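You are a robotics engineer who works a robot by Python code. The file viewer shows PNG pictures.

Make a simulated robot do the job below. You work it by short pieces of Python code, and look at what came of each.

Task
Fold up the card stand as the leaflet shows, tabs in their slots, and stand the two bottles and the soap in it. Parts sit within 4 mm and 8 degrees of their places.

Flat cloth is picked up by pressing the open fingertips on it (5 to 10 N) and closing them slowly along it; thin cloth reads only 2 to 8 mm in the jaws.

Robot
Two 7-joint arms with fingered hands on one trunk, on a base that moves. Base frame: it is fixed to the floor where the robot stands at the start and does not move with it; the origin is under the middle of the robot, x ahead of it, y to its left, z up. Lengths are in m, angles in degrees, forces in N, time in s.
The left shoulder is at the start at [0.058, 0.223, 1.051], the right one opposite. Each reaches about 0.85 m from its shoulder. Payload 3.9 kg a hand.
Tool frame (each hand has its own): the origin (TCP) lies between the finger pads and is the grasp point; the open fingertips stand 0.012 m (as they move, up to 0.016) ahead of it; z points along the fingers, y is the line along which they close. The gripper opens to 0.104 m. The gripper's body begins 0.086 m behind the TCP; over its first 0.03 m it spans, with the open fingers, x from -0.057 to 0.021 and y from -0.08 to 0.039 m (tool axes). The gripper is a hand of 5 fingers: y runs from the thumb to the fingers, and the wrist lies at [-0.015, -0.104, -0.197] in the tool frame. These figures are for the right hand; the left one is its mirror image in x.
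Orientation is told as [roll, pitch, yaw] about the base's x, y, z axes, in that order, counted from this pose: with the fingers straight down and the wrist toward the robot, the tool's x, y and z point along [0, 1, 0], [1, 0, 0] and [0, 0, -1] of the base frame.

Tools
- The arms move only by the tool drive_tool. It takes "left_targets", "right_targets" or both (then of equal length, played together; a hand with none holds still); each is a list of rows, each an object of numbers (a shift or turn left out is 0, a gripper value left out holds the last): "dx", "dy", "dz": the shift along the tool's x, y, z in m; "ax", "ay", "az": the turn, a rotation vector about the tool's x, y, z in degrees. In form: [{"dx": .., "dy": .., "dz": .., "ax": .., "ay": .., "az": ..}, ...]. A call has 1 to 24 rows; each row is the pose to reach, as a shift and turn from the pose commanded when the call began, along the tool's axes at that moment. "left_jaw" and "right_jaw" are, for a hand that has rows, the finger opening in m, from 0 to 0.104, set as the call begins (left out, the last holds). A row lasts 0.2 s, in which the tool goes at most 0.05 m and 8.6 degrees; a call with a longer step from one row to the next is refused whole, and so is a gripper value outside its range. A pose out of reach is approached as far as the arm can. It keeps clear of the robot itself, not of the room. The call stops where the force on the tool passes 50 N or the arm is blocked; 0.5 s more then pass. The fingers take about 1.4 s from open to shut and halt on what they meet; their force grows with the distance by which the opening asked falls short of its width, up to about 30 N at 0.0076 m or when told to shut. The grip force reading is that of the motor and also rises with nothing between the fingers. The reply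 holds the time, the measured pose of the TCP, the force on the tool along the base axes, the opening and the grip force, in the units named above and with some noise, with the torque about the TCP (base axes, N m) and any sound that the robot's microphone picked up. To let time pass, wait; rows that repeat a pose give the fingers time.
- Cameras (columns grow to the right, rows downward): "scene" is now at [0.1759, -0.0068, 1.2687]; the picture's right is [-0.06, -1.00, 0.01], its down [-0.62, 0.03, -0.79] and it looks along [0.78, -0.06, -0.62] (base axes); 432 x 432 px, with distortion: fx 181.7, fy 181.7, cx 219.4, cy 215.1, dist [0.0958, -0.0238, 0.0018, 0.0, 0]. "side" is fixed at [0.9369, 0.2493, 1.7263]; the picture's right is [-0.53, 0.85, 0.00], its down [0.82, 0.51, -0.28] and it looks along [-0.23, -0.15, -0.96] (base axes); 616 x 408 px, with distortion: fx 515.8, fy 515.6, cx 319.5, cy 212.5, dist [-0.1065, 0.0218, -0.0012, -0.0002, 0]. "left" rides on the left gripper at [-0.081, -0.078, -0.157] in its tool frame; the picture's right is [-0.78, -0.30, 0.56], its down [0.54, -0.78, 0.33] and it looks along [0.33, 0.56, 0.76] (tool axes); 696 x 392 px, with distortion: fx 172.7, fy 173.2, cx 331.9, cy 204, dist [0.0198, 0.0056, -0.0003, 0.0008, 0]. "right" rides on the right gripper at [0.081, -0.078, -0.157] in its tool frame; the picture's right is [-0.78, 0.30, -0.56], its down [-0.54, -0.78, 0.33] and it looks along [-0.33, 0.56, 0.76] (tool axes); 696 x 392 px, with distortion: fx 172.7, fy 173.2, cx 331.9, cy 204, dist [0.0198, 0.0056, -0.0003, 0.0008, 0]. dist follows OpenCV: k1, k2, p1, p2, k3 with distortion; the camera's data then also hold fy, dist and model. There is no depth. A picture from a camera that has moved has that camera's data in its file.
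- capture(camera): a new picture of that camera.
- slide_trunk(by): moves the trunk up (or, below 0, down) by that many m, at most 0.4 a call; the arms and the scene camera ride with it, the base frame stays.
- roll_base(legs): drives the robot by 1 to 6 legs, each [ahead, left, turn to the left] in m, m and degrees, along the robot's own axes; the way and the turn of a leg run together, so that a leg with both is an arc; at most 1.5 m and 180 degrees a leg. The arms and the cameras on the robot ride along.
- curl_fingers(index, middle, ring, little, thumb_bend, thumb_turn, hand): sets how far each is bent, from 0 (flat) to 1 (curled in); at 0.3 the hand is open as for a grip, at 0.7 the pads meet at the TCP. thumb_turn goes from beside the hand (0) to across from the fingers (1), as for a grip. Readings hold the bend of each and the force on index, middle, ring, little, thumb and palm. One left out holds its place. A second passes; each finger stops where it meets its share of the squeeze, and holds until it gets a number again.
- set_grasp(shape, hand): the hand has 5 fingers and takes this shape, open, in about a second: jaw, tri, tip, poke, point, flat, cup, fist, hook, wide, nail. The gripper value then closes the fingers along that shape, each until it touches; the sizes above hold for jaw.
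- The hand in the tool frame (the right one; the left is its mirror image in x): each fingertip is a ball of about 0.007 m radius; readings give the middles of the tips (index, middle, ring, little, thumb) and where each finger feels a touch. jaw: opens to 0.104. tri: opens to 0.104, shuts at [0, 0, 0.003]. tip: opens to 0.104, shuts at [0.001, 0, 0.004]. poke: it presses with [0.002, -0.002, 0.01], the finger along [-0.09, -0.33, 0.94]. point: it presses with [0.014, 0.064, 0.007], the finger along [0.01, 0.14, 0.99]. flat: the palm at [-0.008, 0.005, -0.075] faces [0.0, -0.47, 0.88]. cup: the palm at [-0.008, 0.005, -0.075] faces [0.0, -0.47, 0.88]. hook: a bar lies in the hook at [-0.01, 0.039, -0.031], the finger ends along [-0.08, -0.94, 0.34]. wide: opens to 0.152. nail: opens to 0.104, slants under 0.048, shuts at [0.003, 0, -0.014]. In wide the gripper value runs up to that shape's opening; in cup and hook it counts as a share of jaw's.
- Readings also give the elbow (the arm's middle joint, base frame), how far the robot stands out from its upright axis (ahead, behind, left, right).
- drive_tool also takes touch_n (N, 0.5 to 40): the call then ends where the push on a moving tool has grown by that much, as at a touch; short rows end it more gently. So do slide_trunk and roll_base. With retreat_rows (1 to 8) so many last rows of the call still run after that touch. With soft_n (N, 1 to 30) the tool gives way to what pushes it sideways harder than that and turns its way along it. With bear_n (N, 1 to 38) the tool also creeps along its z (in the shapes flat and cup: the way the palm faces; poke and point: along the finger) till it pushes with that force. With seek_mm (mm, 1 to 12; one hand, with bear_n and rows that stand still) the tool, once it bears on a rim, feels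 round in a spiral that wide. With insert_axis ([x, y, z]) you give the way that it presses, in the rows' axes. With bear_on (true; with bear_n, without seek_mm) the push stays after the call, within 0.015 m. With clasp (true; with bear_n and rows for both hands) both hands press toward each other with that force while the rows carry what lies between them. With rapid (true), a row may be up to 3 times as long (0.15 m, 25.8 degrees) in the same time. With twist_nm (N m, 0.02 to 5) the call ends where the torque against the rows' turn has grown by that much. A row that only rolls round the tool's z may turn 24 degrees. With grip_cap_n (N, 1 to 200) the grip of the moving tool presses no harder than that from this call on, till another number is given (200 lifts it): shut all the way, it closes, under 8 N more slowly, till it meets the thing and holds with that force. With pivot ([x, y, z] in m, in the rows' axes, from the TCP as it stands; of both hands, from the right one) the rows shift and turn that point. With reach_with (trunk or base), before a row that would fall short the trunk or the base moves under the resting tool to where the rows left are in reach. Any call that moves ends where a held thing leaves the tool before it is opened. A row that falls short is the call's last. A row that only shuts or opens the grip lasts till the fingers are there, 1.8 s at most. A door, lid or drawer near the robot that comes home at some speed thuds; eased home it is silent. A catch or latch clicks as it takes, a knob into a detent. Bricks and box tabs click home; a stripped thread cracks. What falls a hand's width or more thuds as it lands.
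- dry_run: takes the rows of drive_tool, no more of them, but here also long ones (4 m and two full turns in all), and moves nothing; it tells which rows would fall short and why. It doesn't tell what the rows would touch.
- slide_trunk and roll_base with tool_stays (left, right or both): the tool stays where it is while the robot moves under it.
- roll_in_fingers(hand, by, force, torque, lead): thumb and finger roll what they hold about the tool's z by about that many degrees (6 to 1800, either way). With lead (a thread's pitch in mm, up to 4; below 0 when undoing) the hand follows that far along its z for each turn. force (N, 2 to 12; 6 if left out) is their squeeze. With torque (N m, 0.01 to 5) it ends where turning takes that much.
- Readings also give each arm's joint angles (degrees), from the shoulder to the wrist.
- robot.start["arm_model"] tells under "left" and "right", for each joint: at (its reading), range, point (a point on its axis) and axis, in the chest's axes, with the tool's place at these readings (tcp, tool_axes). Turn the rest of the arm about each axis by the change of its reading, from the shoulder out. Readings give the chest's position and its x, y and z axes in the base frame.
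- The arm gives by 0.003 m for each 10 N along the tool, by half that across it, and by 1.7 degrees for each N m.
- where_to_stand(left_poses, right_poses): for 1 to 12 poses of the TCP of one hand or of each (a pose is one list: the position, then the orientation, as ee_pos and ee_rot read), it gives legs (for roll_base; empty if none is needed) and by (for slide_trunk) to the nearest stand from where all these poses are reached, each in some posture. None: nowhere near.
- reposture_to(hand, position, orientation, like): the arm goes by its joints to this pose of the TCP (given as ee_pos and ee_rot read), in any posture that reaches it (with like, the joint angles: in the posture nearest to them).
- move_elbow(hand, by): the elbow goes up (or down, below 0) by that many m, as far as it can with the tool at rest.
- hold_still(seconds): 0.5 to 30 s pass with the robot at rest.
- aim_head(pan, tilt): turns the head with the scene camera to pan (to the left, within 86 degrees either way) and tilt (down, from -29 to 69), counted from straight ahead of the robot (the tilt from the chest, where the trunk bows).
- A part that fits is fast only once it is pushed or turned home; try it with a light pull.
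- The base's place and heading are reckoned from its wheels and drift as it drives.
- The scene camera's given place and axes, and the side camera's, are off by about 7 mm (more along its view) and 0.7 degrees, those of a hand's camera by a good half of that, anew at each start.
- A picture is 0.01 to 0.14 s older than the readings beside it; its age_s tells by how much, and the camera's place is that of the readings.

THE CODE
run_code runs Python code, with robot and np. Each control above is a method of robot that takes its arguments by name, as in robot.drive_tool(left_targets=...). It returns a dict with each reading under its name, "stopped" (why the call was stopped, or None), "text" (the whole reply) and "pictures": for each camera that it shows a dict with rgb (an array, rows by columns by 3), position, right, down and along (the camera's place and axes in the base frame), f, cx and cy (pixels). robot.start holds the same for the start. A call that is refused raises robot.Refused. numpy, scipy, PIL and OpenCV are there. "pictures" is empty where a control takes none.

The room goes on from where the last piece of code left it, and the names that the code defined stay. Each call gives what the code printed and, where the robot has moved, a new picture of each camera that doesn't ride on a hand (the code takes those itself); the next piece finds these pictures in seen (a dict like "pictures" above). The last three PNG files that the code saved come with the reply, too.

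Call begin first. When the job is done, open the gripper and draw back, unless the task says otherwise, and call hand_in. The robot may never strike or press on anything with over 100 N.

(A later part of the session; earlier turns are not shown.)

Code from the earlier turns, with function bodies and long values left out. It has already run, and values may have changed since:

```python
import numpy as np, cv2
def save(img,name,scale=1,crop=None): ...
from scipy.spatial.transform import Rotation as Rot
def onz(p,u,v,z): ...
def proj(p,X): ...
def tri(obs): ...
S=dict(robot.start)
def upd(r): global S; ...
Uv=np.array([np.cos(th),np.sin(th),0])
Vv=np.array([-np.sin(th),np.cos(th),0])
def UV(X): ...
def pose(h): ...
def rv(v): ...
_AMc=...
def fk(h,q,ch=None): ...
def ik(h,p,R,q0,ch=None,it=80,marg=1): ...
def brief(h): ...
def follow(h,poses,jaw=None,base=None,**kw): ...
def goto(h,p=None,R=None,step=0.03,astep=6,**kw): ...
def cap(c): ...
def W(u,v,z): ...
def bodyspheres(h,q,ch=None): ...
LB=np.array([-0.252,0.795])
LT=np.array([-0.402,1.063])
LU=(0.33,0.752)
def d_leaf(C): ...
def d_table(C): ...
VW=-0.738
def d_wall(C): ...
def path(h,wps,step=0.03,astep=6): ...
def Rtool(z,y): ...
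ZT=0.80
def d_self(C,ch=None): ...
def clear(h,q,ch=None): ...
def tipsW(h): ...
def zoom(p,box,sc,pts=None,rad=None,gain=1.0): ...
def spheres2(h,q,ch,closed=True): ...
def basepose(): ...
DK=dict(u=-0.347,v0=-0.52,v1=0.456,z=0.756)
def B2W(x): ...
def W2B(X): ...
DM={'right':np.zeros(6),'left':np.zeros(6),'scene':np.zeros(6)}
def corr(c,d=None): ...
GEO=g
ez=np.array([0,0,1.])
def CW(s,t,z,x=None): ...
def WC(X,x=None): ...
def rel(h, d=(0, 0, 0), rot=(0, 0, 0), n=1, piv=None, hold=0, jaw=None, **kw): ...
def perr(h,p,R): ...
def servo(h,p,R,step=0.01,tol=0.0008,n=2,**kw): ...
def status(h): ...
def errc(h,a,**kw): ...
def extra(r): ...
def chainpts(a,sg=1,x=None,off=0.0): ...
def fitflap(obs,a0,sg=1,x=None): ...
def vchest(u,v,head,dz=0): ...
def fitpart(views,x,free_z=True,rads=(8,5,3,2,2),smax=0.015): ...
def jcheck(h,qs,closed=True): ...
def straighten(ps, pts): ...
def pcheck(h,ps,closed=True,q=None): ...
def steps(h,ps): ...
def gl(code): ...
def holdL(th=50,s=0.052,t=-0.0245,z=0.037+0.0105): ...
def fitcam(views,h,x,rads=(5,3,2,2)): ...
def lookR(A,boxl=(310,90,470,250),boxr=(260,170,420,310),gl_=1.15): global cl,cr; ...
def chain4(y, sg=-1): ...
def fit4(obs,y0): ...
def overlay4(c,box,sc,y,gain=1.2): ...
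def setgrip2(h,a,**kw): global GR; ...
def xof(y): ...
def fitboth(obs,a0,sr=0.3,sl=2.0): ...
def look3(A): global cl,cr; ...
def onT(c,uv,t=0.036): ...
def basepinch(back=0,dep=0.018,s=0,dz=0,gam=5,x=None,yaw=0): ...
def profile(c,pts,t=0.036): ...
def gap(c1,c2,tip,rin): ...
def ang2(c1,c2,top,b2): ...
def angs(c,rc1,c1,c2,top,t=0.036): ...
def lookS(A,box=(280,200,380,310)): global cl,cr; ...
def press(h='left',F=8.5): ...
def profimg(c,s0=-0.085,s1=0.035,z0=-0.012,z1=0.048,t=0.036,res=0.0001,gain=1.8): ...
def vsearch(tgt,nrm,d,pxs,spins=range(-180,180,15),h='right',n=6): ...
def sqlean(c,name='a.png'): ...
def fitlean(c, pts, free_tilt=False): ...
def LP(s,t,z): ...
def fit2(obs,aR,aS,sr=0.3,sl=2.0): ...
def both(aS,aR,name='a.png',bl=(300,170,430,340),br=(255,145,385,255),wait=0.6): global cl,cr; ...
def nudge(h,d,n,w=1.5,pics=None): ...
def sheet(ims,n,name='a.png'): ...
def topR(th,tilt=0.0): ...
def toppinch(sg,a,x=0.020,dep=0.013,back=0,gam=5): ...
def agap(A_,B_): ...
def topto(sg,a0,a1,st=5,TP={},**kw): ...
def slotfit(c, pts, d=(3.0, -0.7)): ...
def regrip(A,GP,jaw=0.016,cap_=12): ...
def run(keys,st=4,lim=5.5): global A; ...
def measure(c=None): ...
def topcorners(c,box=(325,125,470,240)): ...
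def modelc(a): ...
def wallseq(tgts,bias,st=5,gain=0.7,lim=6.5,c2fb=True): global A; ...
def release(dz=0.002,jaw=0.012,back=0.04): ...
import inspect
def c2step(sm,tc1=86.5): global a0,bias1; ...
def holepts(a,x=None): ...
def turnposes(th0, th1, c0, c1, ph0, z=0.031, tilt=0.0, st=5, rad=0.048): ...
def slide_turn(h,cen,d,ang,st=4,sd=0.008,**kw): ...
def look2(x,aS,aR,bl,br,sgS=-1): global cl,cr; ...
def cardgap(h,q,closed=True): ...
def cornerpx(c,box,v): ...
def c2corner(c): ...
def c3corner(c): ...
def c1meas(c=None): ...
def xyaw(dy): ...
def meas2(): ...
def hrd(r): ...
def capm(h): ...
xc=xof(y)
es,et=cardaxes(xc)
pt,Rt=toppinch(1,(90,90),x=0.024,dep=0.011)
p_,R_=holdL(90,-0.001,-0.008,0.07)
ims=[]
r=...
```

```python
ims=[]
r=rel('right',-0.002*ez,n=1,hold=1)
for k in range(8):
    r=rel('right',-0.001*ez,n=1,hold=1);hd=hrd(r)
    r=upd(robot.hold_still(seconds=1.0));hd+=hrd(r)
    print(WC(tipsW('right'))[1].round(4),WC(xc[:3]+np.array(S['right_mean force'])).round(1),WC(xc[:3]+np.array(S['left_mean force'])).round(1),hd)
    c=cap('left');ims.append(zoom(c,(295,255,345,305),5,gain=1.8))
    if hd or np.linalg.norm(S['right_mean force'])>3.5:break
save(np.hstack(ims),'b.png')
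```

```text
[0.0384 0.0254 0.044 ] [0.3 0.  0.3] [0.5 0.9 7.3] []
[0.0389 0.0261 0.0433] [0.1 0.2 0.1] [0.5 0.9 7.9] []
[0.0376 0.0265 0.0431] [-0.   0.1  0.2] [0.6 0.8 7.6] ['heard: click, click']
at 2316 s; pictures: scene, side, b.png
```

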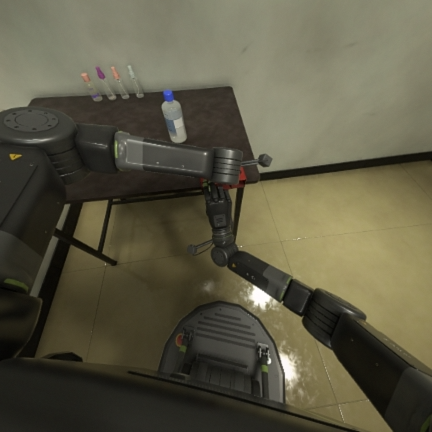

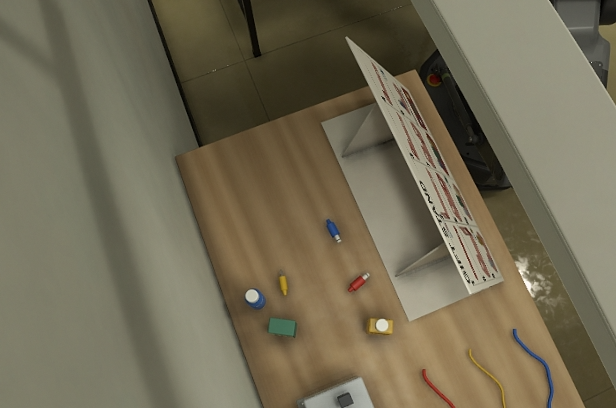

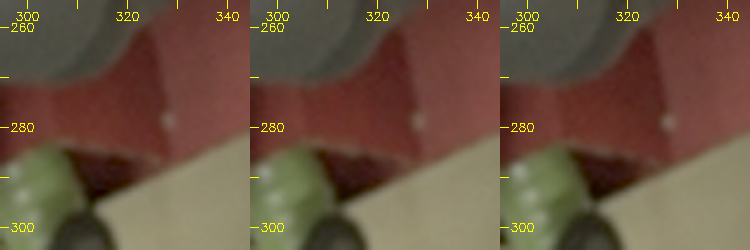

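```python
r=rel('right',0.003*ez,n=2,hold=1);extra(r)
r=rel('right',0.06*et,n=6);extra(r)
r=rel('left',0.008*ez,n=3,hold=1);extra(r);r=rel('left',0.05*ez,n=7);extra(r);r=rel('left',0.03*ez,n=2);extra(r)
both((90,89,91),(92,87,92),bl=(290,170,450,330),br=(255,190,385,320))
print(S['text'])
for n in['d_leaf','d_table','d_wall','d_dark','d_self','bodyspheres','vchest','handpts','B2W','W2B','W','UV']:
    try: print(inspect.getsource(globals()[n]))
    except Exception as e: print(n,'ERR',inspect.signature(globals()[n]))
```

```text
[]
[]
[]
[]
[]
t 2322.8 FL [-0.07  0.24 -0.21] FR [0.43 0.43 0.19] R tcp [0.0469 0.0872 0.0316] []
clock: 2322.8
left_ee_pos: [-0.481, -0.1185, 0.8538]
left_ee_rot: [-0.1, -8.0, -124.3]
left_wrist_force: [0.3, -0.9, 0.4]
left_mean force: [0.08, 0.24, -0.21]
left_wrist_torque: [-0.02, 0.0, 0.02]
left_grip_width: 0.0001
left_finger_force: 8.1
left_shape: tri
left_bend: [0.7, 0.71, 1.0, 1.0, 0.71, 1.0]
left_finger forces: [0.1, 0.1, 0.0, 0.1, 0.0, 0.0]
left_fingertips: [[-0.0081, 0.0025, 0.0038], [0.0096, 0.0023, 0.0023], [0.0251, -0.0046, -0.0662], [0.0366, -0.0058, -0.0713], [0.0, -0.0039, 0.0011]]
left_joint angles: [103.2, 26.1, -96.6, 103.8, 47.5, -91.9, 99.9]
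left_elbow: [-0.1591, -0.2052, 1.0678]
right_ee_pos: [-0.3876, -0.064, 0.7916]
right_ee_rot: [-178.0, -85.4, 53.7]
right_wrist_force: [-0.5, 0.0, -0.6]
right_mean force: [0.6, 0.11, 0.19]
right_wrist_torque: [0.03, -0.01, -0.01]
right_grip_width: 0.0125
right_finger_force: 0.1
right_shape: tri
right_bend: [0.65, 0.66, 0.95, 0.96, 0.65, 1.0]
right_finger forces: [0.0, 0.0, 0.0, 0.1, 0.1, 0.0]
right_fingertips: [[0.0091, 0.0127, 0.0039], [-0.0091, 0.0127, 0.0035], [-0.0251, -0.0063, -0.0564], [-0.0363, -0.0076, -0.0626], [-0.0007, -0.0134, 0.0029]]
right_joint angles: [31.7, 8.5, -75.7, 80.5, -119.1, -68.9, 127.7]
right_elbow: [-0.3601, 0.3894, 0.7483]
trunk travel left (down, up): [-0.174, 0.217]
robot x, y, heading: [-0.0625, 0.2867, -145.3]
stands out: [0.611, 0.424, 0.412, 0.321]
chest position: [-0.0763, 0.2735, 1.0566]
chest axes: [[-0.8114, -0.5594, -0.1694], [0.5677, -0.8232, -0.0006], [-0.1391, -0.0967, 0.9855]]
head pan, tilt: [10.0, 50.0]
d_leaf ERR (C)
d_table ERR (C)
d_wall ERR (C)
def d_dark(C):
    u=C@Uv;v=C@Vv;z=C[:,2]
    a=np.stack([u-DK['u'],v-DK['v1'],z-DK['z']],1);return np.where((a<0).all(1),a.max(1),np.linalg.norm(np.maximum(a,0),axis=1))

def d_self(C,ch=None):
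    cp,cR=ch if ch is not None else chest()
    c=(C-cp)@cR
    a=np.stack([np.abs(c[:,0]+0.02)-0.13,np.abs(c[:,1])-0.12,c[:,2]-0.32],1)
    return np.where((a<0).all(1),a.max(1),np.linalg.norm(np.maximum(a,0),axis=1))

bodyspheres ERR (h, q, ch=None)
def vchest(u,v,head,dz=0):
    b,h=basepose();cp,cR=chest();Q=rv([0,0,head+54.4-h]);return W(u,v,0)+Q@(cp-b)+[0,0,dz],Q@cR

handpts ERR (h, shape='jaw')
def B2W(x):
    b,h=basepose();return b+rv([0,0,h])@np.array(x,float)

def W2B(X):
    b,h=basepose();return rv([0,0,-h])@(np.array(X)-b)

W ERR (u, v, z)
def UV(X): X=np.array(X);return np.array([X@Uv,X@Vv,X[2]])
at 2323 s; pictures: scene, side, a.png
```

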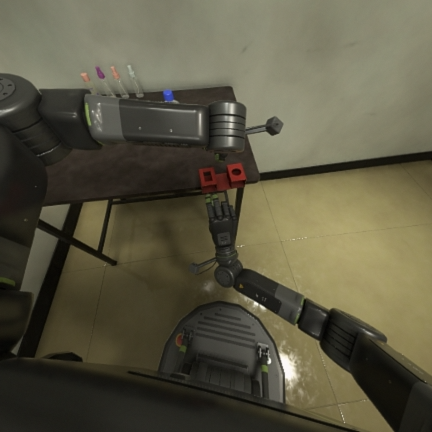

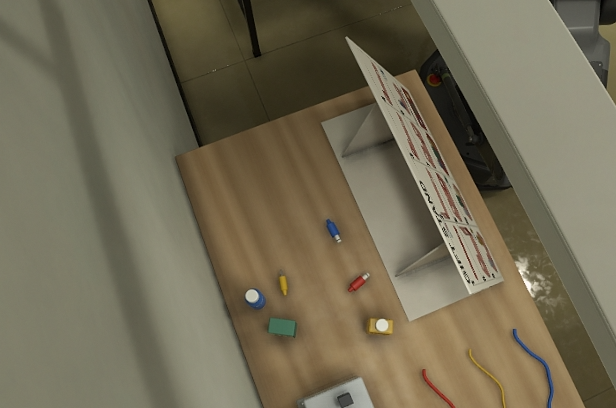

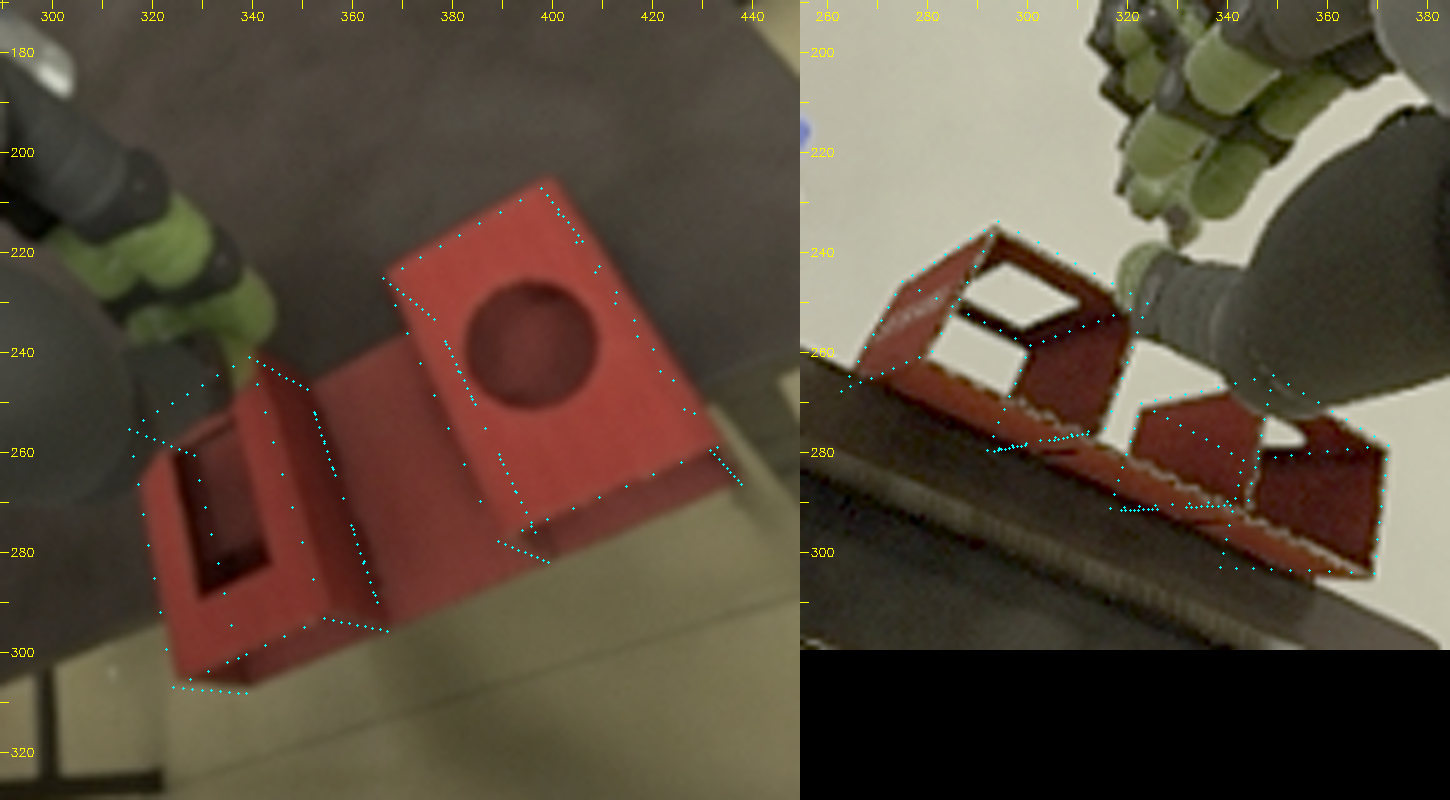

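```python
print([l for l in robot.start['text'].split('\n') if l.startswith(('stands','left_joint','right_joint','left_ee','right_ee','trunk','head','left_elbow'))])
c=cap('scene');c['hand']='scene'
for z in(0.1,0.2,0.3):
    print(z,[W2B(onz(corr(c),u,v,z)).round(2)[:2].tolist() for u,v in((162,372),(166,345),(180,318),(200,305),(222,301),(250,311),(270,334),(283,365),(288,392))])
save(zoom(robot.start['pictures']['scene'],(0,0,432,432),2),'a.png')
save(zoom(cap('side'),(230,200,430,380),6),'b.png')
print(DK,GEO if 'GEO' in globals() else None,LU,LB,LT,VW,ZT)
```

```text
['left_ee_pos: [0.4156, 0.1313, 0.9849]', 'left_ee_rot: [0.0, 0.1, 0.2]', 'left_joint angles: [94.9, 38.4, -53.9, 131.7, 69.4, -115.2, 78.3]', 'left_elbow: [0.3239, 0.4144, 1.0416]', 'right_ee_pos: [0.4337, -0.2072, 0.9627]', 'right_ee_rot: [0.0, 0.1, -0.1]', 'right_joint angles: [87.7, 54.6, -50.4, 132.3, 68.2, -104.7, 65.3]', 'trunk travel left (down, up): [-0.175, 0.216]', 'stands out: [0.51, 0.424, 0.49, 0.556]', 'head pan, tilt: [-3.6, 28.5]']
0.1 [[-0.07, 0.28], [0.03, 0.3], [0.14, 0.26], [0.22, 0.17], [0.26, 0.05], [0.24, -0.1], [0.16, -0.21], [0.05, -0.27], [-0.03, -0.29]]
0.2 [[-0.05, 0.26], [0.04, 0.27], [0.14, 0.24], [0.21, 0.16], [0.25, 0.05], [0.23, -0.09], [0.16, -0.19], [0.06, -0.24], [-0.02, -0.26]]
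0.3 [[-0.03, 0.24], [0.05, 0.25], [0.15, 0.22], [0.21, 0.14], [0.24, 0.05], [0.22, -0.08], [0.16, -0.17], [0.07, -0.22], [-0.0, -0.23]]
{'u': -0.351, 'v0': -0.52, 'v1': 0.463, 'z': 0.756} [0.0361 0.1911 0.024  0.002  0.0076 0.0284 0.1323 0.0158 0.1321 0.0128 0.0209] (0.33, 0.752) [-0.252  0.795] [-0.402  1.063] -0.738 0.8
at 2323 s; pictures: a.png, b.png
```

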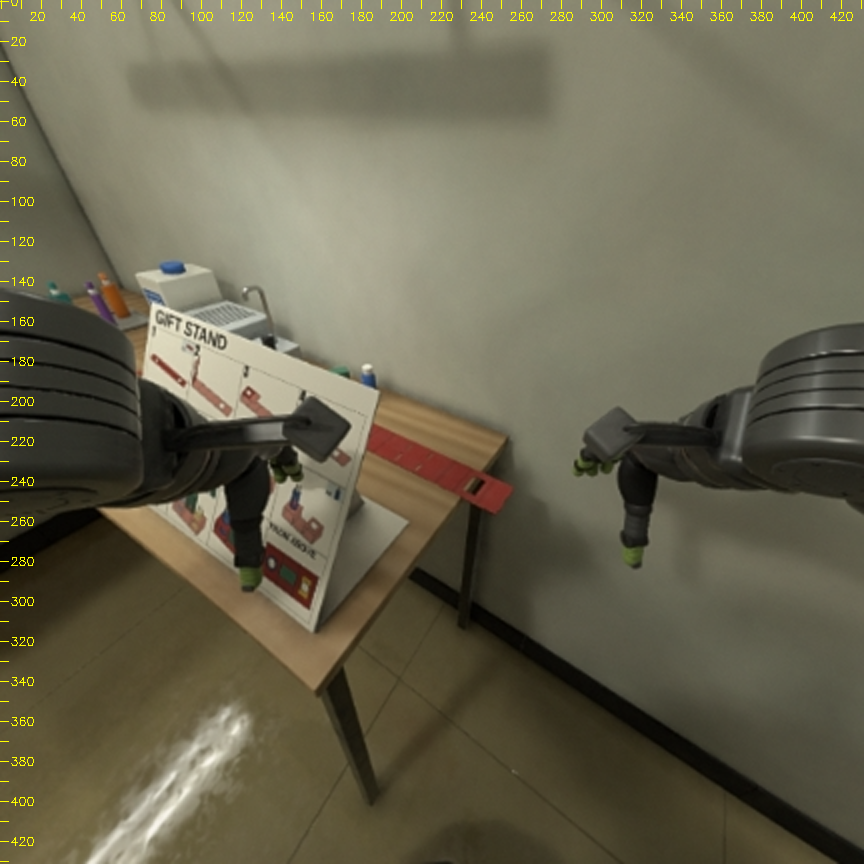

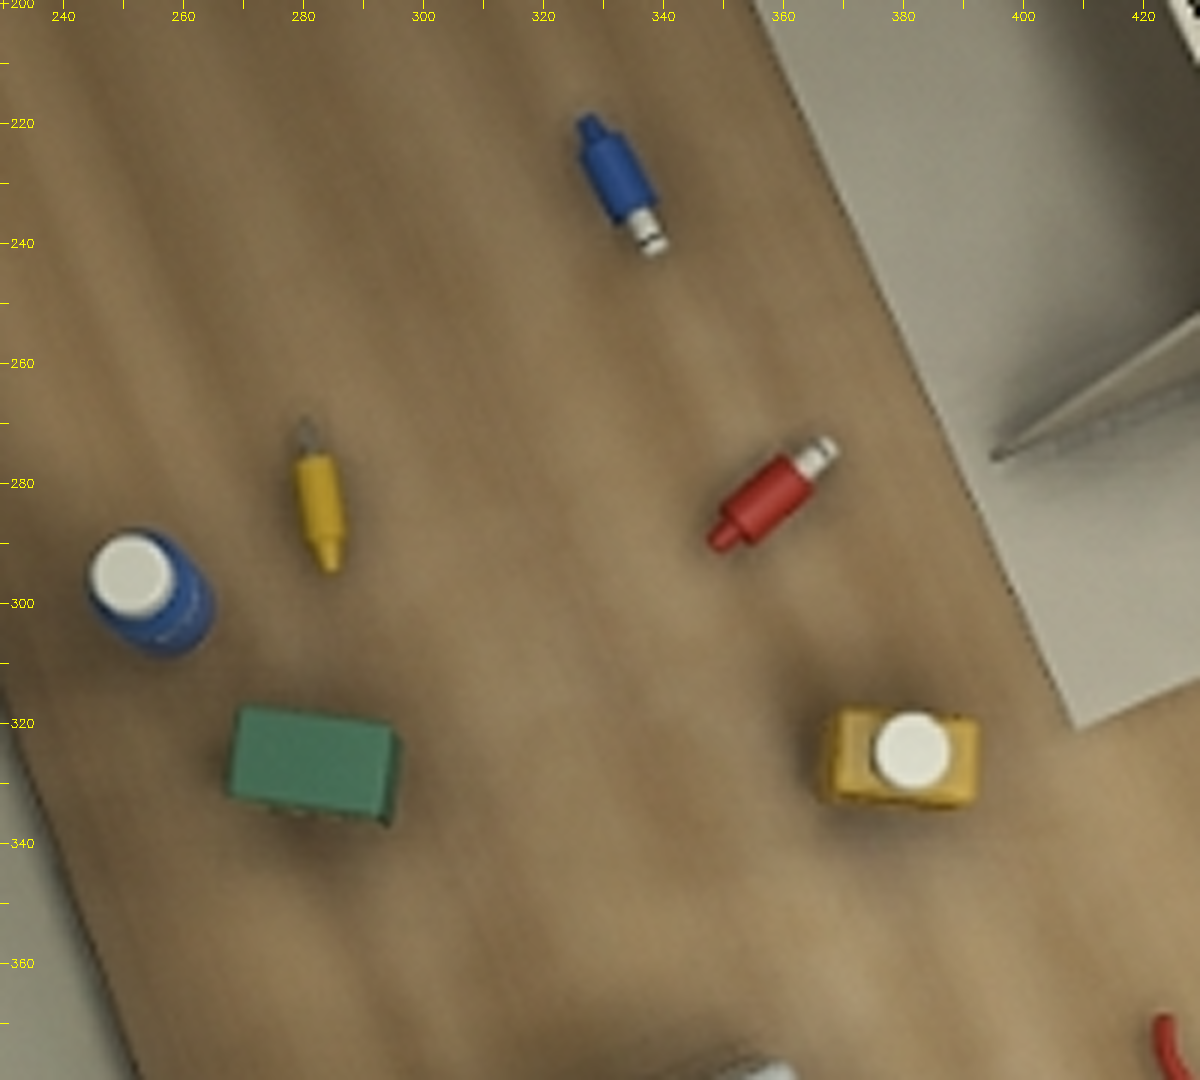

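```python
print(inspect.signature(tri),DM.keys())
cs=cap('side');cs['hand']='side';c0=dict(robot.start['pictures']['scene']);c0['hand']='scene'
save(zoom(c0,(160,172,200,202),20),'a.png')
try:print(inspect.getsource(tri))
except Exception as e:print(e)
def cs_(c):return corr(c) if c['hand'] in DM else c
for nm,uv in(('blue',(251.5,295.5)),('yellow',(381.7,324.5)),('soap',(281.5,326.5))):
    print(nm,[UV(onz(cs_(cs),uv[0],uv[1],0.801+h_)).round(3).tolist() for h_ in(0.06,0.08,0.1)],[proj(cs_(c0),onz(cs_(cs),uv[0],uv[1],0.801+h_))[0].round(1).tolist() for h_ in(0.06,0.08,0.1)])
```

```text
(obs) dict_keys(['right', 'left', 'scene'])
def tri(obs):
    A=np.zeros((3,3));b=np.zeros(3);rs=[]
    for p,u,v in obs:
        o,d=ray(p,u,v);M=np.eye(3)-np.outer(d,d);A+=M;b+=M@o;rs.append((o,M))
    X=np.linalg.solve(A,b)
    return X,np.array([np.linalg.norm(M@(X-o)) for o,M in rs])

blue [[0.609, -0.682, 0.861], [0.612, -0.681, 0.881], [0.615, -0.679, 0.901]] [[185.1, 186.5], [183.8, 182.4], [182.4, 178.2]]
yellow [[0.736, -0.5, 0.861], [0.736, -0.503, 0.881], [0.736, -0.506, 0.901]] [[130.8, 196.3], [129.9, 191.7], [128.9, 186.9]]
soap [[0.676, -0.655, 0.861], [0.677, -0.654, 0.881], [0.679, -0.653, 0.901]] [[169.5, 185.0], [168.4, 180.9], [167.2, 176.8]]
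at 2323 s; pictures: a.png
```

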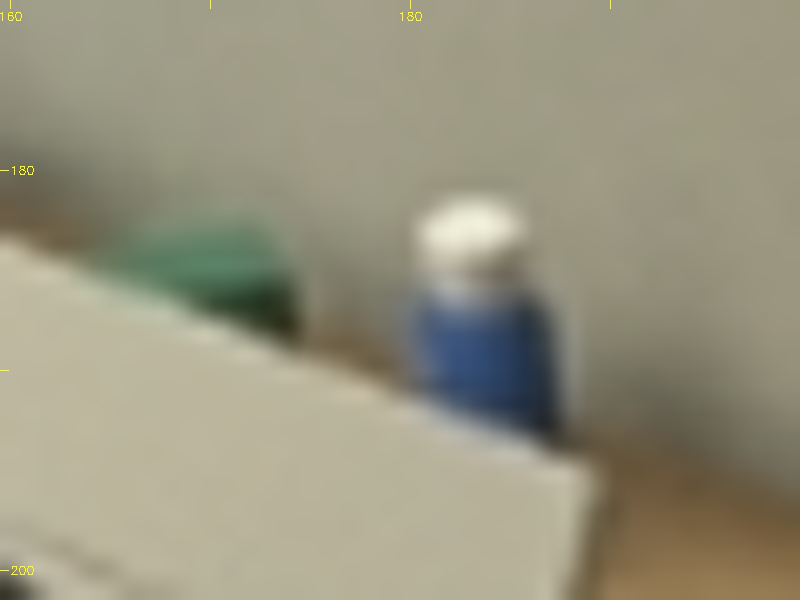

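```python
def dirUV(a):return np.cos(np.radians(a))*Uv+np.sin(np.radians(a))*Vv
def topUV(yaw,tx=0,ty=0):
    # y axis heading yaw (UV); tx: tilt about tool x (+ = fingers point more along +y); ty: tilt about tool y
    yd=dirUV(yaw);R=Rtool(-ez,yd);return R@rv([0,ty,0])@rv([-tx,0,0])
for nm,a_,b_ in(('soap',(269.3,316.8),(295,320.3)),('yellow',(369,317.3),(392.7,319.3))):
    d=UV(onz(cs,b_[0],b_[1],0.862))-UV(onz(cs,a_[0],a_[1],0.862));print(nm,np.linalg.norm(d).round(4),np.degrees(np.arctan2(d[1],d[0])).round(1))
print(topUV(-90,15)[:,2]@np.array([Uv,Vv,ez]).T,topUV(0,0,15)[:,2]@np.array([Uv,Vv,ez]).T,topUV(0)[:,0]@np.array([Uv,Vv,ez]).T)
def clear2(h,q,ch,op=0.05):
    C,r=spheres2(h,q,ch,True);p,R,_,_=fk(h,q,ch);C=C.copy()
    C[[0,1]]+=R[:,1]*op/2;C[[4,5]]-=R[:,1]*op/2*np.array([[1],[0.5]]);C[7]+=R[:,1]*op/5
    m=np.ones(len(r),bool);m[16:19]=False
    return np.array([(d_leaf(C)-r).min(),(d_table(C)-r).min(),(d_wall(C)-r).min(),(d_self(C[m],ch)-r[m]).min()+0.03])
print(len(spheres2('right',S['right_joint angles'],None)[1]),spheres2('right',S['right_joint angles'],None)[1])
IT={'blue':W(0.612,-0.681,0.801+0.062),'soap':W(0.676,-0.655,0.801+0.052),'yellow':W(0.736,-0.502,0.801+0.06)}
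import time;t0=time.time()
seed={'right':np.array([100,25,-90,70,85,-70,20.]),'left':np.array([100,25,-90,70,85,-70,20.])}
def best(h,ch,p,yaws,tys=(0,),txs=(0,),top=1):
    out=[]
    for yw in yaws:
      for ty in tys:
        for tx in txs:
            q,e=ik(h,p,topUV(yw,tx,ty),seed[h],ch,it=40,marg=4)
            if e<0.001:c_=clear2(h,q,ch);out.append((round(float(min(c_[0],c_[2],c_[3],c_[1]+0.02)),3),yw,ty,tx,q.round().astype(int).tolist()))
    out.sort(key=lambda a:-a[0]);return out[:top]
for h,(u,v,hd,dz) in(('right',(0.6,0.03,-90,0.2)),('right',(0.6,0.03,-70,0.2)),('left',(0.45,0.03,-90,0.2)),('left',(0.55,0.03,-110,0.2))):
    ch=vchest(u,v,hd,dz);print(h,u,v,hd,dz)
    print(' blue',best(h,ch,IT['blue'],range(-150,-20,20),tys=(-15,0,15)))
    print(' soap',best(h,ch,IT['soap'],(-30,150),tys=(-30,-15,0,15,30)))
    print(' yellow',best(h,ch,IT['yellow'],range(-240,70,30),tys=(-15,0,15)))
print(time.time()-t0)
```

```text
soap 0.043 60.1
yellow 0.0394 62.5
[ 0.     -0.2588 -0.9659] [-0.      0.2588 -0.9659] [-0.  1.  0.]
29 [0.009 0.009 0.009 0.009 0.009 0.015 0.022 0.014 0.014 0.02  0.02  0.04  0.045 0.05  0.025 0.02  0.065 0.065 0.065 0.065 0.065 0.05  0.05  0.05  0.05  0.05
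 0.05  0.045 0.045]
right 0.6 0.03 -90 0.2
 blue [(0.008, -30, -15, 0, [80, -3, -85, 25, 89, -36, -44])]
 soap [(-0.005, -30, -15, 0, [79, -9, -90, 26, 83, -34, -32])]
 yellow [(-0.009, 0, 15, 0, [78, -17, -78, 14, 108, -69, -67])]
right 0.6 0.03 -70 0.2
 blue [(0.021, -150, 15, 0, [82, 19, -97, 56, 43, -82, 134])]
 soap [(0.031, -30, -15, 0, [82, 30, -98, 66, 60, -33, 9])]
 yellow [(0.007, 60, 0, 0, [78, 9, -82, 39, 109, -85, -106])]
left 0.45 0.03 -90 0.2
 blue [(0.006, -30, -15, 0, [82, 11, -97, 47, 42, -69, 119])]
 soap [(0.014, -30, 0, 0, [84, 12, -101, 42, 52, -74, 104])]
 yellow [(0.067, -210, 15, 0, [71, 47, -77, 63, 118, -75, -121])]
left 0.55 0.03 -110 0.2
 blue [(0.021, -30, -15, 0, [81, 31, -96, 68, 42, -81, 135])]
 soap [(0.055, 150, 30, 0, [66, 50, -71, 54, 126, -59, -129])]
 yellow [(0.069, -240, 0, 0, [73, 56, -83, 71, 114, -88, -120])]
5.977554798126221
at 2323 s; pictures: none, as the robot has not moved
```

```python
def baseclear(u,v,hd):
    c=np.array([u,v]);d=np.array([np.cos(np.radians(hd)),np.sin(np.radians(hd))]);P=[c,c-0.06*d,c-0.125*d]
    legs=[(0.31,-0.235),(0.31,-0.71),(-0.385,-0.48),(-0.385,0.42)]
    return [round(min(np.linalg.norm(p_-np.array(l_)) for p_ in P)-0.30-0.02,3) for l_ in legs]+[round(min(p_[1] for p_ in P)+0.738-0.30,3)]
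seed['left']=np.array([100,60,-90,90,85,-70,20.])
for (u,v,hd,dz) in((-0.05,-0.38,-90,0.2),(-0.05,-0.38,-75,0.2),(-0.05,-0.38,-60,0.2),(-0.05,-0.38,-75,0.1),(-0.05,-0.30,-75,0.2)):
    ch=vchest(u,v,hd,dz);h='left';print(u,v,hd,dz,baseclear(u,v,hd),'shoulder',UV(ch[0]+ch[1]@np.array([0.045,0.223,0])).round(2))
    print(' blue',best(h,ch,IT['blue'],range(-90,-20,15),tys=(-15,0,15)))
    print(' soap',best(h,ch,IT['soap'],(-30,),tys=(-15,0,15)))
    print(' yellow',best(h,ch,IT['yellow'],(-27.5,),tys=(-20,0,20)),best(h,ch,IT['yellow'],(0,20,62.5),tys=(0,)))
    for yw in(-120,-90,-45,0,30):print('  stand',yw,best(h,ch,W(0.43,-0.60,0.801+0.05),(yw,),tys=(0,)))
```

```text
-0.05 -0.38 -90 0.2 [np.float64(0.041), np.float64(0.168), np.float64(0.03), np.float64(0.434), np.float64(0.058)] shoulder [ 0.18 -0.44  1.25]
 blue [(0.021, -30, -15, 0, [96, 109, -127, 97, 33, -24, 98])]
 soap [(0.04, -30, -15, 0, [95, 106, -129, 82, 55, -11, 78])]
 yellow [(0.017, -27.5, 20, 0, [97, 115, -128, 86, 37, -40, 67])] [(0.069, 62.5, 0, 0, [91, 96, -126, 64, 78, -71, 130])]
  stand -120 [(0.019, -120, 0, 0, [96, 119, -129, 112, 121, -25, -71])]
  stand -90 [(0.008, -90, 0, 0, [90, 121, -131, 122, 32, -12, 38])]
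  stand -45 [(0.034, -45, 0, 0, [83, 109, -132, 133, -1, -54, 116])]
  stand 0 [(0.025, 0, 0, 0, [74, 93, -118, 132, 28, -85, 152])]
  stand 30 []
-0.05 -0.38 -75 0.2 [np.float64(0.065), np.float64(0.168), np.float64(0.03), np.float64(0.424), np.float64(0.058)] shoulder [ 0.18 -0.38  1.25]
 blue [(0.021, -30, -15, 0, [76, 85, -102, 93, 37, -29, 97])]
 soap [(0.028, -30, -15, 0, [75, 85, -104, 79, 55, -18, 78])]
 yellow [(0.014, -27.5, 20, 0, [84, 92, -113, 84, 39, -44, 71])] [(0.058, 62.5, 0, 0, [80, 76, -105, 59, 72, -80, 130])]
  stand -120 [(0.018, -120, 0, 0, [76, 94, -108, 109, 118, -21, -61])]
  stand -90 [(0.005, -90, 0, 0, [79, 96, -115, 120, 29, -18, 48])]
  stand -45 [(0.017, -45, 0, 0, [73, 88, -111, 129, 10, -59, 108])]
  stand 0 [(0.025, 0, 0, 0, [74, 73, -107, 126, 33, -91, 143])]
  stand 30 [(-0.006, 30, 0, 0, [75, 67, -102, 117, 53, -100, 164])]
-0.05 -0.38 -60 0.2 [np.float64(0.068), np.float64(0.168), np.float64(0.021), np.float64(0.423), np.float64(0.058)] shoulder [ 0.18 -0.32  1.25]
 blue [(0.017, -30, -15, 0, [76, 63, -94, 83, 45, -35, 82])]
 soap [(0.024, -30, 0, 0, [80, 58, -97, 70, 50, -42, 67])]
 yellow [(0.001, -27.5, 20, 0, [82, 70, -103, 76, 41, -50, 62])] [(0.039, 62.5, 0, 0, [81, 50, -97, 43, 64, -85, 123])]
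  stand -120 [(-0.005, -120, 0, 0, [73, 73, -95, 102, 105, -32, -49])]
  stand -90 [(-0.005, -90, 0, 0, [73, 75, -100, 113, 49, -26, 29])]
  stand -45 [(-0.007, -45, 0, 0, [73, 68, -102, 122, 19, -63, 95])]
  stand 0 [(0.02, 0, 0, 0, [76, 54, -102, 116, 34, -95, 133])]
  stand 30 [(-0.006, 30, 0, 0, [76, 46, -97, 106, 51, -105, 155])]
-0.05 -0.38 -75 0.1 [np.float64(0.065), np.float64(0.168), np.float64(0.03), np.float64(0.424), np.float64(0.058)] shoulder [ 0.18 -0.38  1.15]
 blue [(0.003, -45, 0, 0, [91, 90, -97, 100, 56, -49, 56])]
 soap [(-0.001, -30, 0, 0, [90, 89, -98, 90, 55, -50, 64])]
 yellow [(-0.022, -27.5, 20, 0, [94, 102, -104, 93, 46, -58, 52])] [(0.01, 62.5, 0, 0, [93, 84, -100, 69, 65, -95, 125])]
  stand -120 [(-0.02, -120, 0, 0, [87, 104, -100, 119, 109, -39, -46])]
  stand -90 [(-0.013, -90, 0, 0, [86, 108, -102, 130, 66, -32, 16])]
  stand -45 []
  stand 0 [(0.002, 0, 0, 0, [88, 81, -102, 136, 44, -101, 134])]
  stand 30 [(-0.006, 30, 0, 0, [90, 73, -101, 127, 63, -111, 160])]
-0.05 -0.3 -75 0.2 [np.float64(0.046), np.float64(0.226), np.float64(0.06), np.float64(0.351), np.float64(0.138)] shoulder [ 0.18 -0.3   1.25]
 blue [(0.021, -30, -15, 0, [76, 74, -96, 81, 45, -33, 90])]
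 soap [(0.024, -30, 0, 0, [79, 69, -99, 69, 52, -40, 72])]
 yellow [(0.008, -27.5, 20, 0, [82, 81, -108, 76, 44, -49, 68])] [(0.044, 62.5, 0, 0, [79, 62, -99, 42, 72, -83, 125])]
  stand -120 [(0.006, -120, 0, 0, [73, 82, -99, 101, 111, -25, -48])]
  stand -90 [(0.0, -90, 0, 0, [73, 84, -102, 112, 41, -23, 43])]
  stand -45 [(0.004, -45, 0, 0, [74, 76, -104, 120, 20, -62, 103])]
  stand 0 [(0.025, 0, 0, 0, [77, 63, -102, 113, 39, -92, 138])]
  stand 30 [(-0.006, 30, 0, 0, [77, 56, -98, 103, 56, -102, 158])]
at 2323 s; pictures: none, as the robot has not moved
```

```python
def jac(h,q,ch):
    p0,Ra=fk(h,q,ch)[:2];J=np.zeros((6,7))
    for i in range(7):
        q2=np.array(q,float);q2[i]+=0.1;p1,Rb=fk(h,q2,ch)[:2];J[:3,i]=(p1-p0)/0.1;J[3:,i]=Rot.from_matrix(Rb@Ra.T).as_rotvec()/0.1*0.3
    return J
def elb(h,q,ch):return bodyspheres(h,q,ch)[0][20]
def swivel(h,p,R,q,ch,n=14,st=8):
    out=[];rg=_AMc[h][5]
    for sg in(1,-1):
        qq=np.array(q,float);pv_=None
        for k in range(n):
            nv=np.linalg.svd(jac(h,qq,ch))[2][-1]
            if pv_ is None:nv=nv*sg*np.sign(nv[2]+1e-9)
            elif nv@pv_<0:nv=-nv
            pv_=nv;q2,e=ik(h,p,R,qq+nv*st,ch,it=10,marg=0)
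            if e>0.001 or min((q2-rg[:,0]).min(),(rg[:,1]-q2).min())<4:break
            qq=q2;out.append((sg*(k+1),qq.copy()))
    out.append((0,np.array(q,float)));out.sort(key=lambda a:a[0]);return out
print(elb('left',S['left_joint angles'],None),S['left_elbow'])
ch=vchest(-0.05,-0.38,-80,0.21);h='left'
for nm,p_,Rr in(('blue',IT['blue'],topUV(-45,0,-10)),('soap',IT['soap'],topUV(-30,0,0)),('yel thin',IT['yellow'],topUV(-27.5,0,20)),('yel long',IT['yellow'],topUV(62.5)),('st -90',W(0.43,-0.6,0.835),topUV(-90)),('st 0',W(0.43,-0.6,0.855),topUV(0)),('st -30',W(0.43,-0.6,0.855),topUV(-30)),('st -120',W(0.43,-0.6,0.835),topUV(-120))):
    q,e=ik(h,p_,Rr,seed[h],ch,it=60,marg=4);print(nm,round(e,4))
    for k,qq in swivel(h,p_,Rr,q,ch)[::3]:print('   ',k,UV(elb(h,qq,ch)).round(2),clear2(h,qq,ch).round(3),qq.round())
```

```text
[-0.1578 -0.2075  1.0666] [-0.1591, -0.2052, 1.0678]
blue 0.0002
    -6 [ 0.51 -0.35  1.25] [0.055 0.05  0.009 0.314] [ 112.   92. -142.   90.   48.  -19.   73.]
    -3 [ 0.51 -0.35  1.25] [0.056 0.05  0.009 0.314] [  95.   91. -125.   90.   48.  -19.   74.]
    0 [ 0.51 -0.35  1.25] [0.057 0.05  0.009 0.314] [  78.   91. -108.   90.   47.  -18.   75.]
    3 [ 0.51 -0.35  1.25] [0.058 0.05  0.009 0.314] [ 61.  91. -92.  90.  47. -18.  76.]
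    6 [ 0.51 -0.35  1.25] [0.058 0.05  0.009 0.314] [ 44.  91. -75.  90.  46. -18.  76.]
    9 [ 0.51 -0.35  1.25] [0.059 0.05  0.009 0.314] [ 27.  91. -58.  90.  46. -18.  77.]
    12 [ 0.51 -0.36  1.26] [0.06  0.05  0.009 0.314] [  9.  92. -42.  90.  45. -17.  79.]
soap 0.0
    -5 [ 0.51 -0.38  1.25] [0.072 0.041 0.024 0.313] [ 106.   86. -138.   83.   44.  -31.   86.]
    -2 [ 0.51 -0.37  1.24] [0.068 0.041 0.024 0.313] [  90.   87. -121.   83.   44.  -32.   85.]
    1 [ 0.51 -0.37  1.24] [0.066 0.041 0.024 0.313] [  73.   87. -103.   83.   44.  -33.   83.]
    4 [ 0.51 -0.37  1.24] [0.063 0.041 0.024 0.313] [ 57.  87. -86.  83.  44. -33.  82.]
    7 [ 0.51 -0.36  1.23] [0.061 0.041 0.024 0.313] [ 40.  87. -68.  83.  44. -34.  81.]
    10 [ 0.51 -0.36  1.23] [0.058 0.041 0.024 0.313] [ 24.  87. -51.  83.  44. -35.  80.]
    13 [ 0.51 -0.36  1.22] [0.053 0.041 0.024 0.313] [  8.  86. -33.  83.  44. -36.  78.]
yel thin 0.0002
    -5 [ 0.49 -0.29  1.23] [0.01  0.046 0.127 0.31 ] [ 117.  103. -142.   84.   36.  -46.   65.]
    -2 [ 0.5  -0.3   1.25] [0.016 0.046 0.127 0.313] [  98.   99. -130.   84.   37.  -42.   72.]
    1 [ 0.5  -0.32  1.26] [0.019 0.046 0.127 0.314] [  80.   97. -115.   84.   37.  -40.   76.]
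    4 [ 0.5  -0.32  1.27] [0.021 0.046 0.127 0.314] [  62.   97. -100.   84.   37.  -39.   79.]
    7 [ 0.5  -0.33  1.28] [0.023 0.046 0.127 0.314] [ 44.  97. -84.  84.  37. -37.  82.]
    10 [ 0.51 -0.34  1.28] [0.026 0.046 0.127 0.314] [ 26.  97. -69.  84.  37. -36.  85.]
    13 [ 0.51 -0.35  1.29] [0.029 0.046 0.127 0.313] [  7.  98. -54.  84.  37. -34.  89.]
yel long 0.0
    -5 [ 0.51 -0.42  1.25] [0.085 0.049 0.095 0.308] [ 103.   79. -142.   60.   84.  -70.  132.]
    -2 [ 0.51 -0.41  1.24] [0.078 0.049 0.095 0.309] [  90.   81. -123.   60.   79.  -73.  131.]
    1 [ 0.51 -0.4   1.23] [0.071 0.049 0.095 0.31 ] [  75.   82. -105.   60.   74.  -76.  131.]
    4 [ 0.51 -0.39  1.22] [0.065 0.049 0.095 0.31 ] [ 60.  82. -86.  60.  71. -78. 130.]
    7 [ 0.51 -0.39  1.21] [0.058 0.049 0.095 0.309] [ 46.  82. -68.  60.  67. -80. 129.]
    10 [ 0.5  -0.38  1.2 ] [0.05  0.049 0.095 0.309] [ 31.  80. -49.  60.  63. -82. 128.]
    13 [ 0.5  -0.37  1.18] [0.04  0.049 0.095 0.306] [ 19.  77. -30.  60.  57. -86. 126.]
st -90 0.0001
    -2 [ 0.49 -0.28  1.24] [0.002 0.023 0.079 0.271] [ 100.  103. -141.  118.   20.  -15.   53.]
    1 [ 0.5  -0.3   1.26] [0.006 0.023 0.079 0.271] [  88.  100. -131.  118.    8.  -14.   67.]
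    4 [ 0.5  -0.31  1.26] [0.008 0.023 0.079 0.271] [  74.   99. -119.  118.   -2.  -14.   79.]
    7 [ 0.5  -0.32  1.27] [0.011 0.023 0.079 0.271] [  59.   98. -106.  118.  -10.  -14.   89.]
    10 [ 0.5  -0.33  1.28] [0.013 0.023 0.079 0.271] [ 44.  97. -92. 118. -17. -15.  98.]
    13 [ 0.5  -0.34  1.28] [0.015 0.023 0.079 0.271] [ 27.  98. -77. 118. -24. -16. 106.]
st 0 0.0
    -5 [ 0.51 -0.44  1.24] [0.09  0.043 0.025 0.239] [  99.   75. -139.  128.   34.  -85.  153.]
    -2 [ 0.51 -0.42  1.23] [0.075 0.043 0.025 0.239] [  84.   78. -121.  128.   32.  -88.  148.]
    1 [ 0.51 -0.41  1.21] [0.065 0.043 0.025 0.238] [  68.   80. -104.  128.   31.  -90.  145.]
    4 [ 0.51 -0.39  1.2 ] [0.055 0.043 0.025 0.238] [ 52.  80. -86. 128.  29. -91. 143.]
    7 [ 0.5  -0.38  1.19] [0.045 0.043 0.025 0.238] [ 36.  79. -69. 128.  28. -93. 140.]
    10 [ 0.5  -0.37  1.18] [0.034 0.043 0.025 0.237] [ 20.  77. -51. 128.  26. -94. 136.]
    13 [ 0.49 -0.35  1.15] [0.016 0.043 0.025 0.237] [  5.  73. -34. 128.  23. -97. 131.]
st -30 0.0001
    -4 [ 0.51 -0.36  1.24] [0.042 0.043 0.079 0.246] [  95.   88. -137.  131.   12.  -70.  126.]
    -1 [ 0.51 -0.36  1.24] [0.04  0.043 0.079 0.246] [  78.   88. -120.  131.   12.  -71.  125.]
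    2 [ 0.51 -0.36  1.24] [0.039 0.043 0.079 0.246] [  61.   89. -103.  131.   12.  -71.  124.]
    5 [ 0.51 -0.36  1.24] [0.039 0.043 0.079 0.246] [ 44.  89. -86. 131.  12. -71. 124.]
    8 [ 0.51 -0.36  1.24] [0.038 0.043 0.079 0.245] [ 27.  89. -69. 131.  12. -71. 123.]
    11 [ 0.51 -0.35  1.23] [0.037 0.043 0.079 0.245] [ 10.  88. -52. 131.  12. -71. 123.]
    14 [ 0.51 -0.35  1.23] [0.035 0.043 0.079 0.245] [ -6.  88. -35. 131.  12. -71. 122.]
st -120 0.0001
    -4 [ 0.5  -0.3   1.24] [0.01  0.023 0.072 0.312] [ 104.  100. -140.  108.  121.  -20.  -68.]
    -1 [ 0.5  -0.31  1.25] [0.017 0.023 0.072 0.314] [  88.   98. -126.  108.  130.  -17.  -75.]
    2 [ 0.5  -0.32  1.26] [0.021 0.023 0.072 0.314] [  71.   97. -112.  108.  138.  -15.  -81.]
    5 [ 0.5  -0.33  1.27] [0.025 0.023 0.072 0.314] [ 55.  96. -98. 108. 146. -14. -88.]
    8 [ 0.5  -0.34  1.27] [0.029 0.023 0.072 0.314] [ 39.  96. -83. 108. 154. -13. -95.]
at 2323 s; pictures: none, as the robot has not moved
```

```python
chB=vchest(-0.05,-0.38,-78,0.21);sdL=np.array([78,85,-112,110,35,-60,110.])
def ev(h,ch,p,R,sd):
    q,e=ik(h,p,R,sd,ch,it=30,marg=6)
    if e>0.001:return -1,q
    c_=clear2(h,q,ch,0.04);return min(c_[0],c_[2]+0.02,c_[3]),q
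t0=time.time();res_=[]
for u in(0.38,0.42,0.46):
  for v in(-0.58,-0.605,-0.63):
    for ta in(-30,-15,0,15):
      c=W(u,v,0.801)
      so=max(ev('left',chB,c+0.052*ez,topUV(ta,0,ty),sdL)[0] for ty in(-10,0,10))
      if so<0.03:continue
      for sq in(1,-1):
        sd_=dirUV(ta+90)*sq
        ye=max(ev('left',chB,c+0.048*sd_+0.06*ez,topUV(ta,0,ty),sdL)[0] for ty in(-10,0,10))
        bl_=max(ev('left',chB,c-0.048*sd_+0.062*ez,topUV(yw,0,0),sdL)[0] for yw in(-45,-20,5,30))
        res_.append((round(min(so,ye,bl_),3),u,v,ta,sq,round(so,3),round(ye,3),round(bl_,3)))
res_.sort(key=lambda a:-a[0])
for a in res_[:14]:print(a)
print(time.time()-t0)
```

```text
(np.float64(0.056), 0.38, -0.605, -15, 1, np.float64(0.06), np.float64(0.056), np.float64(0.057))
(np.float64(0.055), 0.38, -0.605, -30, -1, np.float64(0.065), np.float64(0.055), np.float64(0.058))
(np.float64(0.054), 0.38, -0.605, 0, 1, np.float64(0.054), np.float64(0.061), np.float64(0.055))
(np.float64(0.053), 0.42, -0.605, -30, -1, np.float64(0.059), np.float64(0.053), np.float64(0.054))
(np.float64(0.051), 0.38, -0.58, 0, 1, np.float64(0.061), np.float64(0.057), np.float64(0.051))
(np.float64(0.051), 0.42, -0.58, -15, -1, np.float64(0.06), np.float64(0.051), np.float64(0.051))
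(np.float64(0.051), 0.42, -0.58, 0, 1, np.float64(0.057), np.float64(0.052), np.float64(0.051))
(np.float64(0.051), 0.42, -0.605, 0, 1, np.float64(0.051), np.float64(0.061), np.float64(0.055))
(np.float64(0.051), 0.46, -0.605, -30, -1, np.float64(0.057), np.float64(0.053), np.float64(0.051))
(np.float64(0.05), 0.42, -0.605, -15, 1, np.float64(0.056), np.float64(0.05), np.float64(0.057))
(np.float64(0.05), 0.42, -0.605, 15, 1, np.float64(0.05), np.float64(0.062), np.float64(0.057))
(np.float64(0.05), 0.46, -0.58, 15, 1, np.float64(0.05), np.float64(0.063), np.float64(0.053))
(np.float64(0.05), 0.46, -0.605, 15, 1, np.float64(0.05), np.float64(0.06), np.float64(0.054))
(np.float64(0.049), 0.38, -0.63, -30, -1, np.float64(0.059), np.float64(0.049), np.float64(0.05))
3.8495934009552
at 2323 s; pictures: none, as the robot has not moved
```

```python
b,hh=basepose();hdUV=hh-54.4
pL=B2W((0.37,0.25,0.95));RL=topUV(hdUV-25)
psL=path('left',[(pose('left')[0]+0.05*ez,None),(pL,RL)]);QL=pcheck('left',psL)
pG=CW(0.0475,0,0.10);RG=topR(180)
for sd in([95,35,-85,85,90,-60,-20.],):
    qG,e=ik('right',pG,RG,np.array(sd),None,marg=5);print(qG.round(),e,clear('right',qG).round(3))
chA=vchest(-0.03,-0.22,-50,0.1)
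for dz in(0.05,0.1,0.2):
  for st in((-0.03,-0.22,-50),(-0.03,-0.28,-50),(-0.03,-0.28,-40)):
    chA=vchest(*st,dz);q,e=ik('right',W(0.388,-0.553,0.801+0.034),topUV(80),qG,chA,marg=4);print(dz,st,baseclear(*st),round(e,4),q.round(),clear2('right',q,chA).round(3),UV(elb('right',q,chA)).round(2))
```

```text
left 11 err 0.0001 marg 4.7 clear [0.359 0.338 0.413 0.108 0.146] card 0.067 arm 0.1 q [116.  83. -83. 139.  89. -73.  35.]
[ 96.  -6. -78.  42. 112. -79. -66.] 2.64742583460279e-05 [0.684 0.641 0.94  0.091 0.145]
0.05 (-0.03, -0.22, -50) [np.float64(0.02), np.float64(0.276), np.float64(0.12), np.float64(0.29), np.float64(0.218)] 0.0001 [ 89.  -6. -80.  39. 112. -86. -87.] [0.155 0.023 0.015 0.146] [ 0.09 -0.61  1.04]
0.05 (-0.03, -0.28, -50) [np.float64(0.023), np.float64(0.228), np.float64(0.081), np.float64(0.344), np.float64(0.158)] 0.0 [ 88.  -6. -81.  52. 110. -80. -76.] [ 0.155  0.023 -0.001  0.147] [ 0.08 -0.67  1.04]
0.05 (-0.03, -0.28, -40) [np.float64(0.023), np.float64(0.228), np.float64(0.062), np.float64(0.352), np.float64(0.158)] 0.0002 [ 87.  11. -81.  68. 110. -76. -68.] [ 0.155  0.023 -0.048  0.183] [ 0.09 -0.72  1.03]
0.1 (-0.03, -0.22, -50) [np.float64(0.02), np.float64(0.276), np.float64(0.12), np.float64(0.29), np.float64(0.218)] 0.0001 [ 85.  -9. -82.  34. 110. -84. -92.] [0.155 0.023 0.015 0.141] [ 0.09 -0.6   1.07]
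0.1 (-0.03, -0.28, -50) [np.float64(0.023), np.float64(0.228), np.float64(0.081), np.float64(0.344), np.float64(0.158)] 0.0002 [ 83.  -7. -83.  48. 109. -78. -81.] [0.155 0.023 0.009 0.143] [ 0.08 -0.66  1.06]
0.1 (-0.03, -0.28, -40) [np.float64(0.023), np.float64(0.228), np.float64(0.062), np.float64(0.352), np.float64(0.158)] 0.0 [ 82.  10. -83.  64. 108. -73. -72.] [ 0.155  0.023 -0.04   0.18 ] [ 0.09 -0.71  1.06]
0.2 (-0.03, -0.22, -50) [np.float64(0.02), np.float64(0.276), np.float64(0.12), np.float64(0.29), np.float64(0.218)] 0.0077 [  77.  -19.  -86.   10.  112.  -80. -109.] [0.152 0.025 0.022 0.116] [ 0.11 -0.54  1.14]
0.2 (-0.03, -0.28, -50) [np.float64(0.023), np.float64(0.228), np.float64(0.081), np.float64(0.344), np.float64(0.158)] 0.0001 [ 75. -15. -85.  29. 107. -74. -95.] [0.155 0.023 0.015 0.122] [ 0.1  -0.62  1.12]
0.2 (-0.03, -0.28, -40) [np.float64(0.023), np.float64(0.228), np.float64(0.062), np.float64(0.352), np.float64(0.158)] 0.0001 [ 74.   5. -85.  52. 106. -68. -84.] [ 0.155  0.023 -0.009  0.163] [ 0.09 -0.68  1.11]
at 2323 s; pictures: none, as the robot has not moved
```

```python
pL=B2W((0.42,0.27,0.96));RL=topUV(hdUV-25)
psL=path('left',[(pose('left')[0]+0.05*ez,None),(pL,RL)]);QL=pcheck('left',psL)
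print(np.round([UV(pL)],3))
r=follow('left',psL);extra(r);brief('left')
qs=[[42,35,-78,108,-119,-55,115],[70,45,-80,115,-40,-55,70],[90,35,-82,100,50,-60,10],[95,15,-80,72,100,-70,-40]]
ps=jcheck('right',qs)
```

```text
left 11 err 0.0001 marg 15.3 clear [0.37  0.343 0.425 0.108 0.196] card 0.067 arm 0.108 q [115.  79. -84. 128.  89. -72.  27.]
[[-0.29   0.105  0.96 ]]
[]
left t 2325.6 UV [-0.2904  0.1051  0.9624] rot [0.4, 0.0, -170.6] F [-0.3, -0.4, 0.2] w 0.0001 ff 7.4 [0.1, 0.0, 0.0, 0.1, 0.0, 0.0] q [113.7, 78.8, -81.2, 128.4, 89.8, -72.8, 27.0] elb [-0.115  -0.2472  1.0742] stop None
right 28 clear [0.637 0.575 0.945 0.057 0.135] card 0.023 arm 0.172
  tcp [[-0.27, 0.3, 0.82], [-0.26, 0.38, 0.89], [-0.33, 0.49, 0.92], [-0.36, 0.55, 0.9], [-0.37, 0.54, 0.85], [-0.35, 0.5, 0.85], [-0.34, 0.43, 0.84]]
at 2326 s; pictures: scene, side
```

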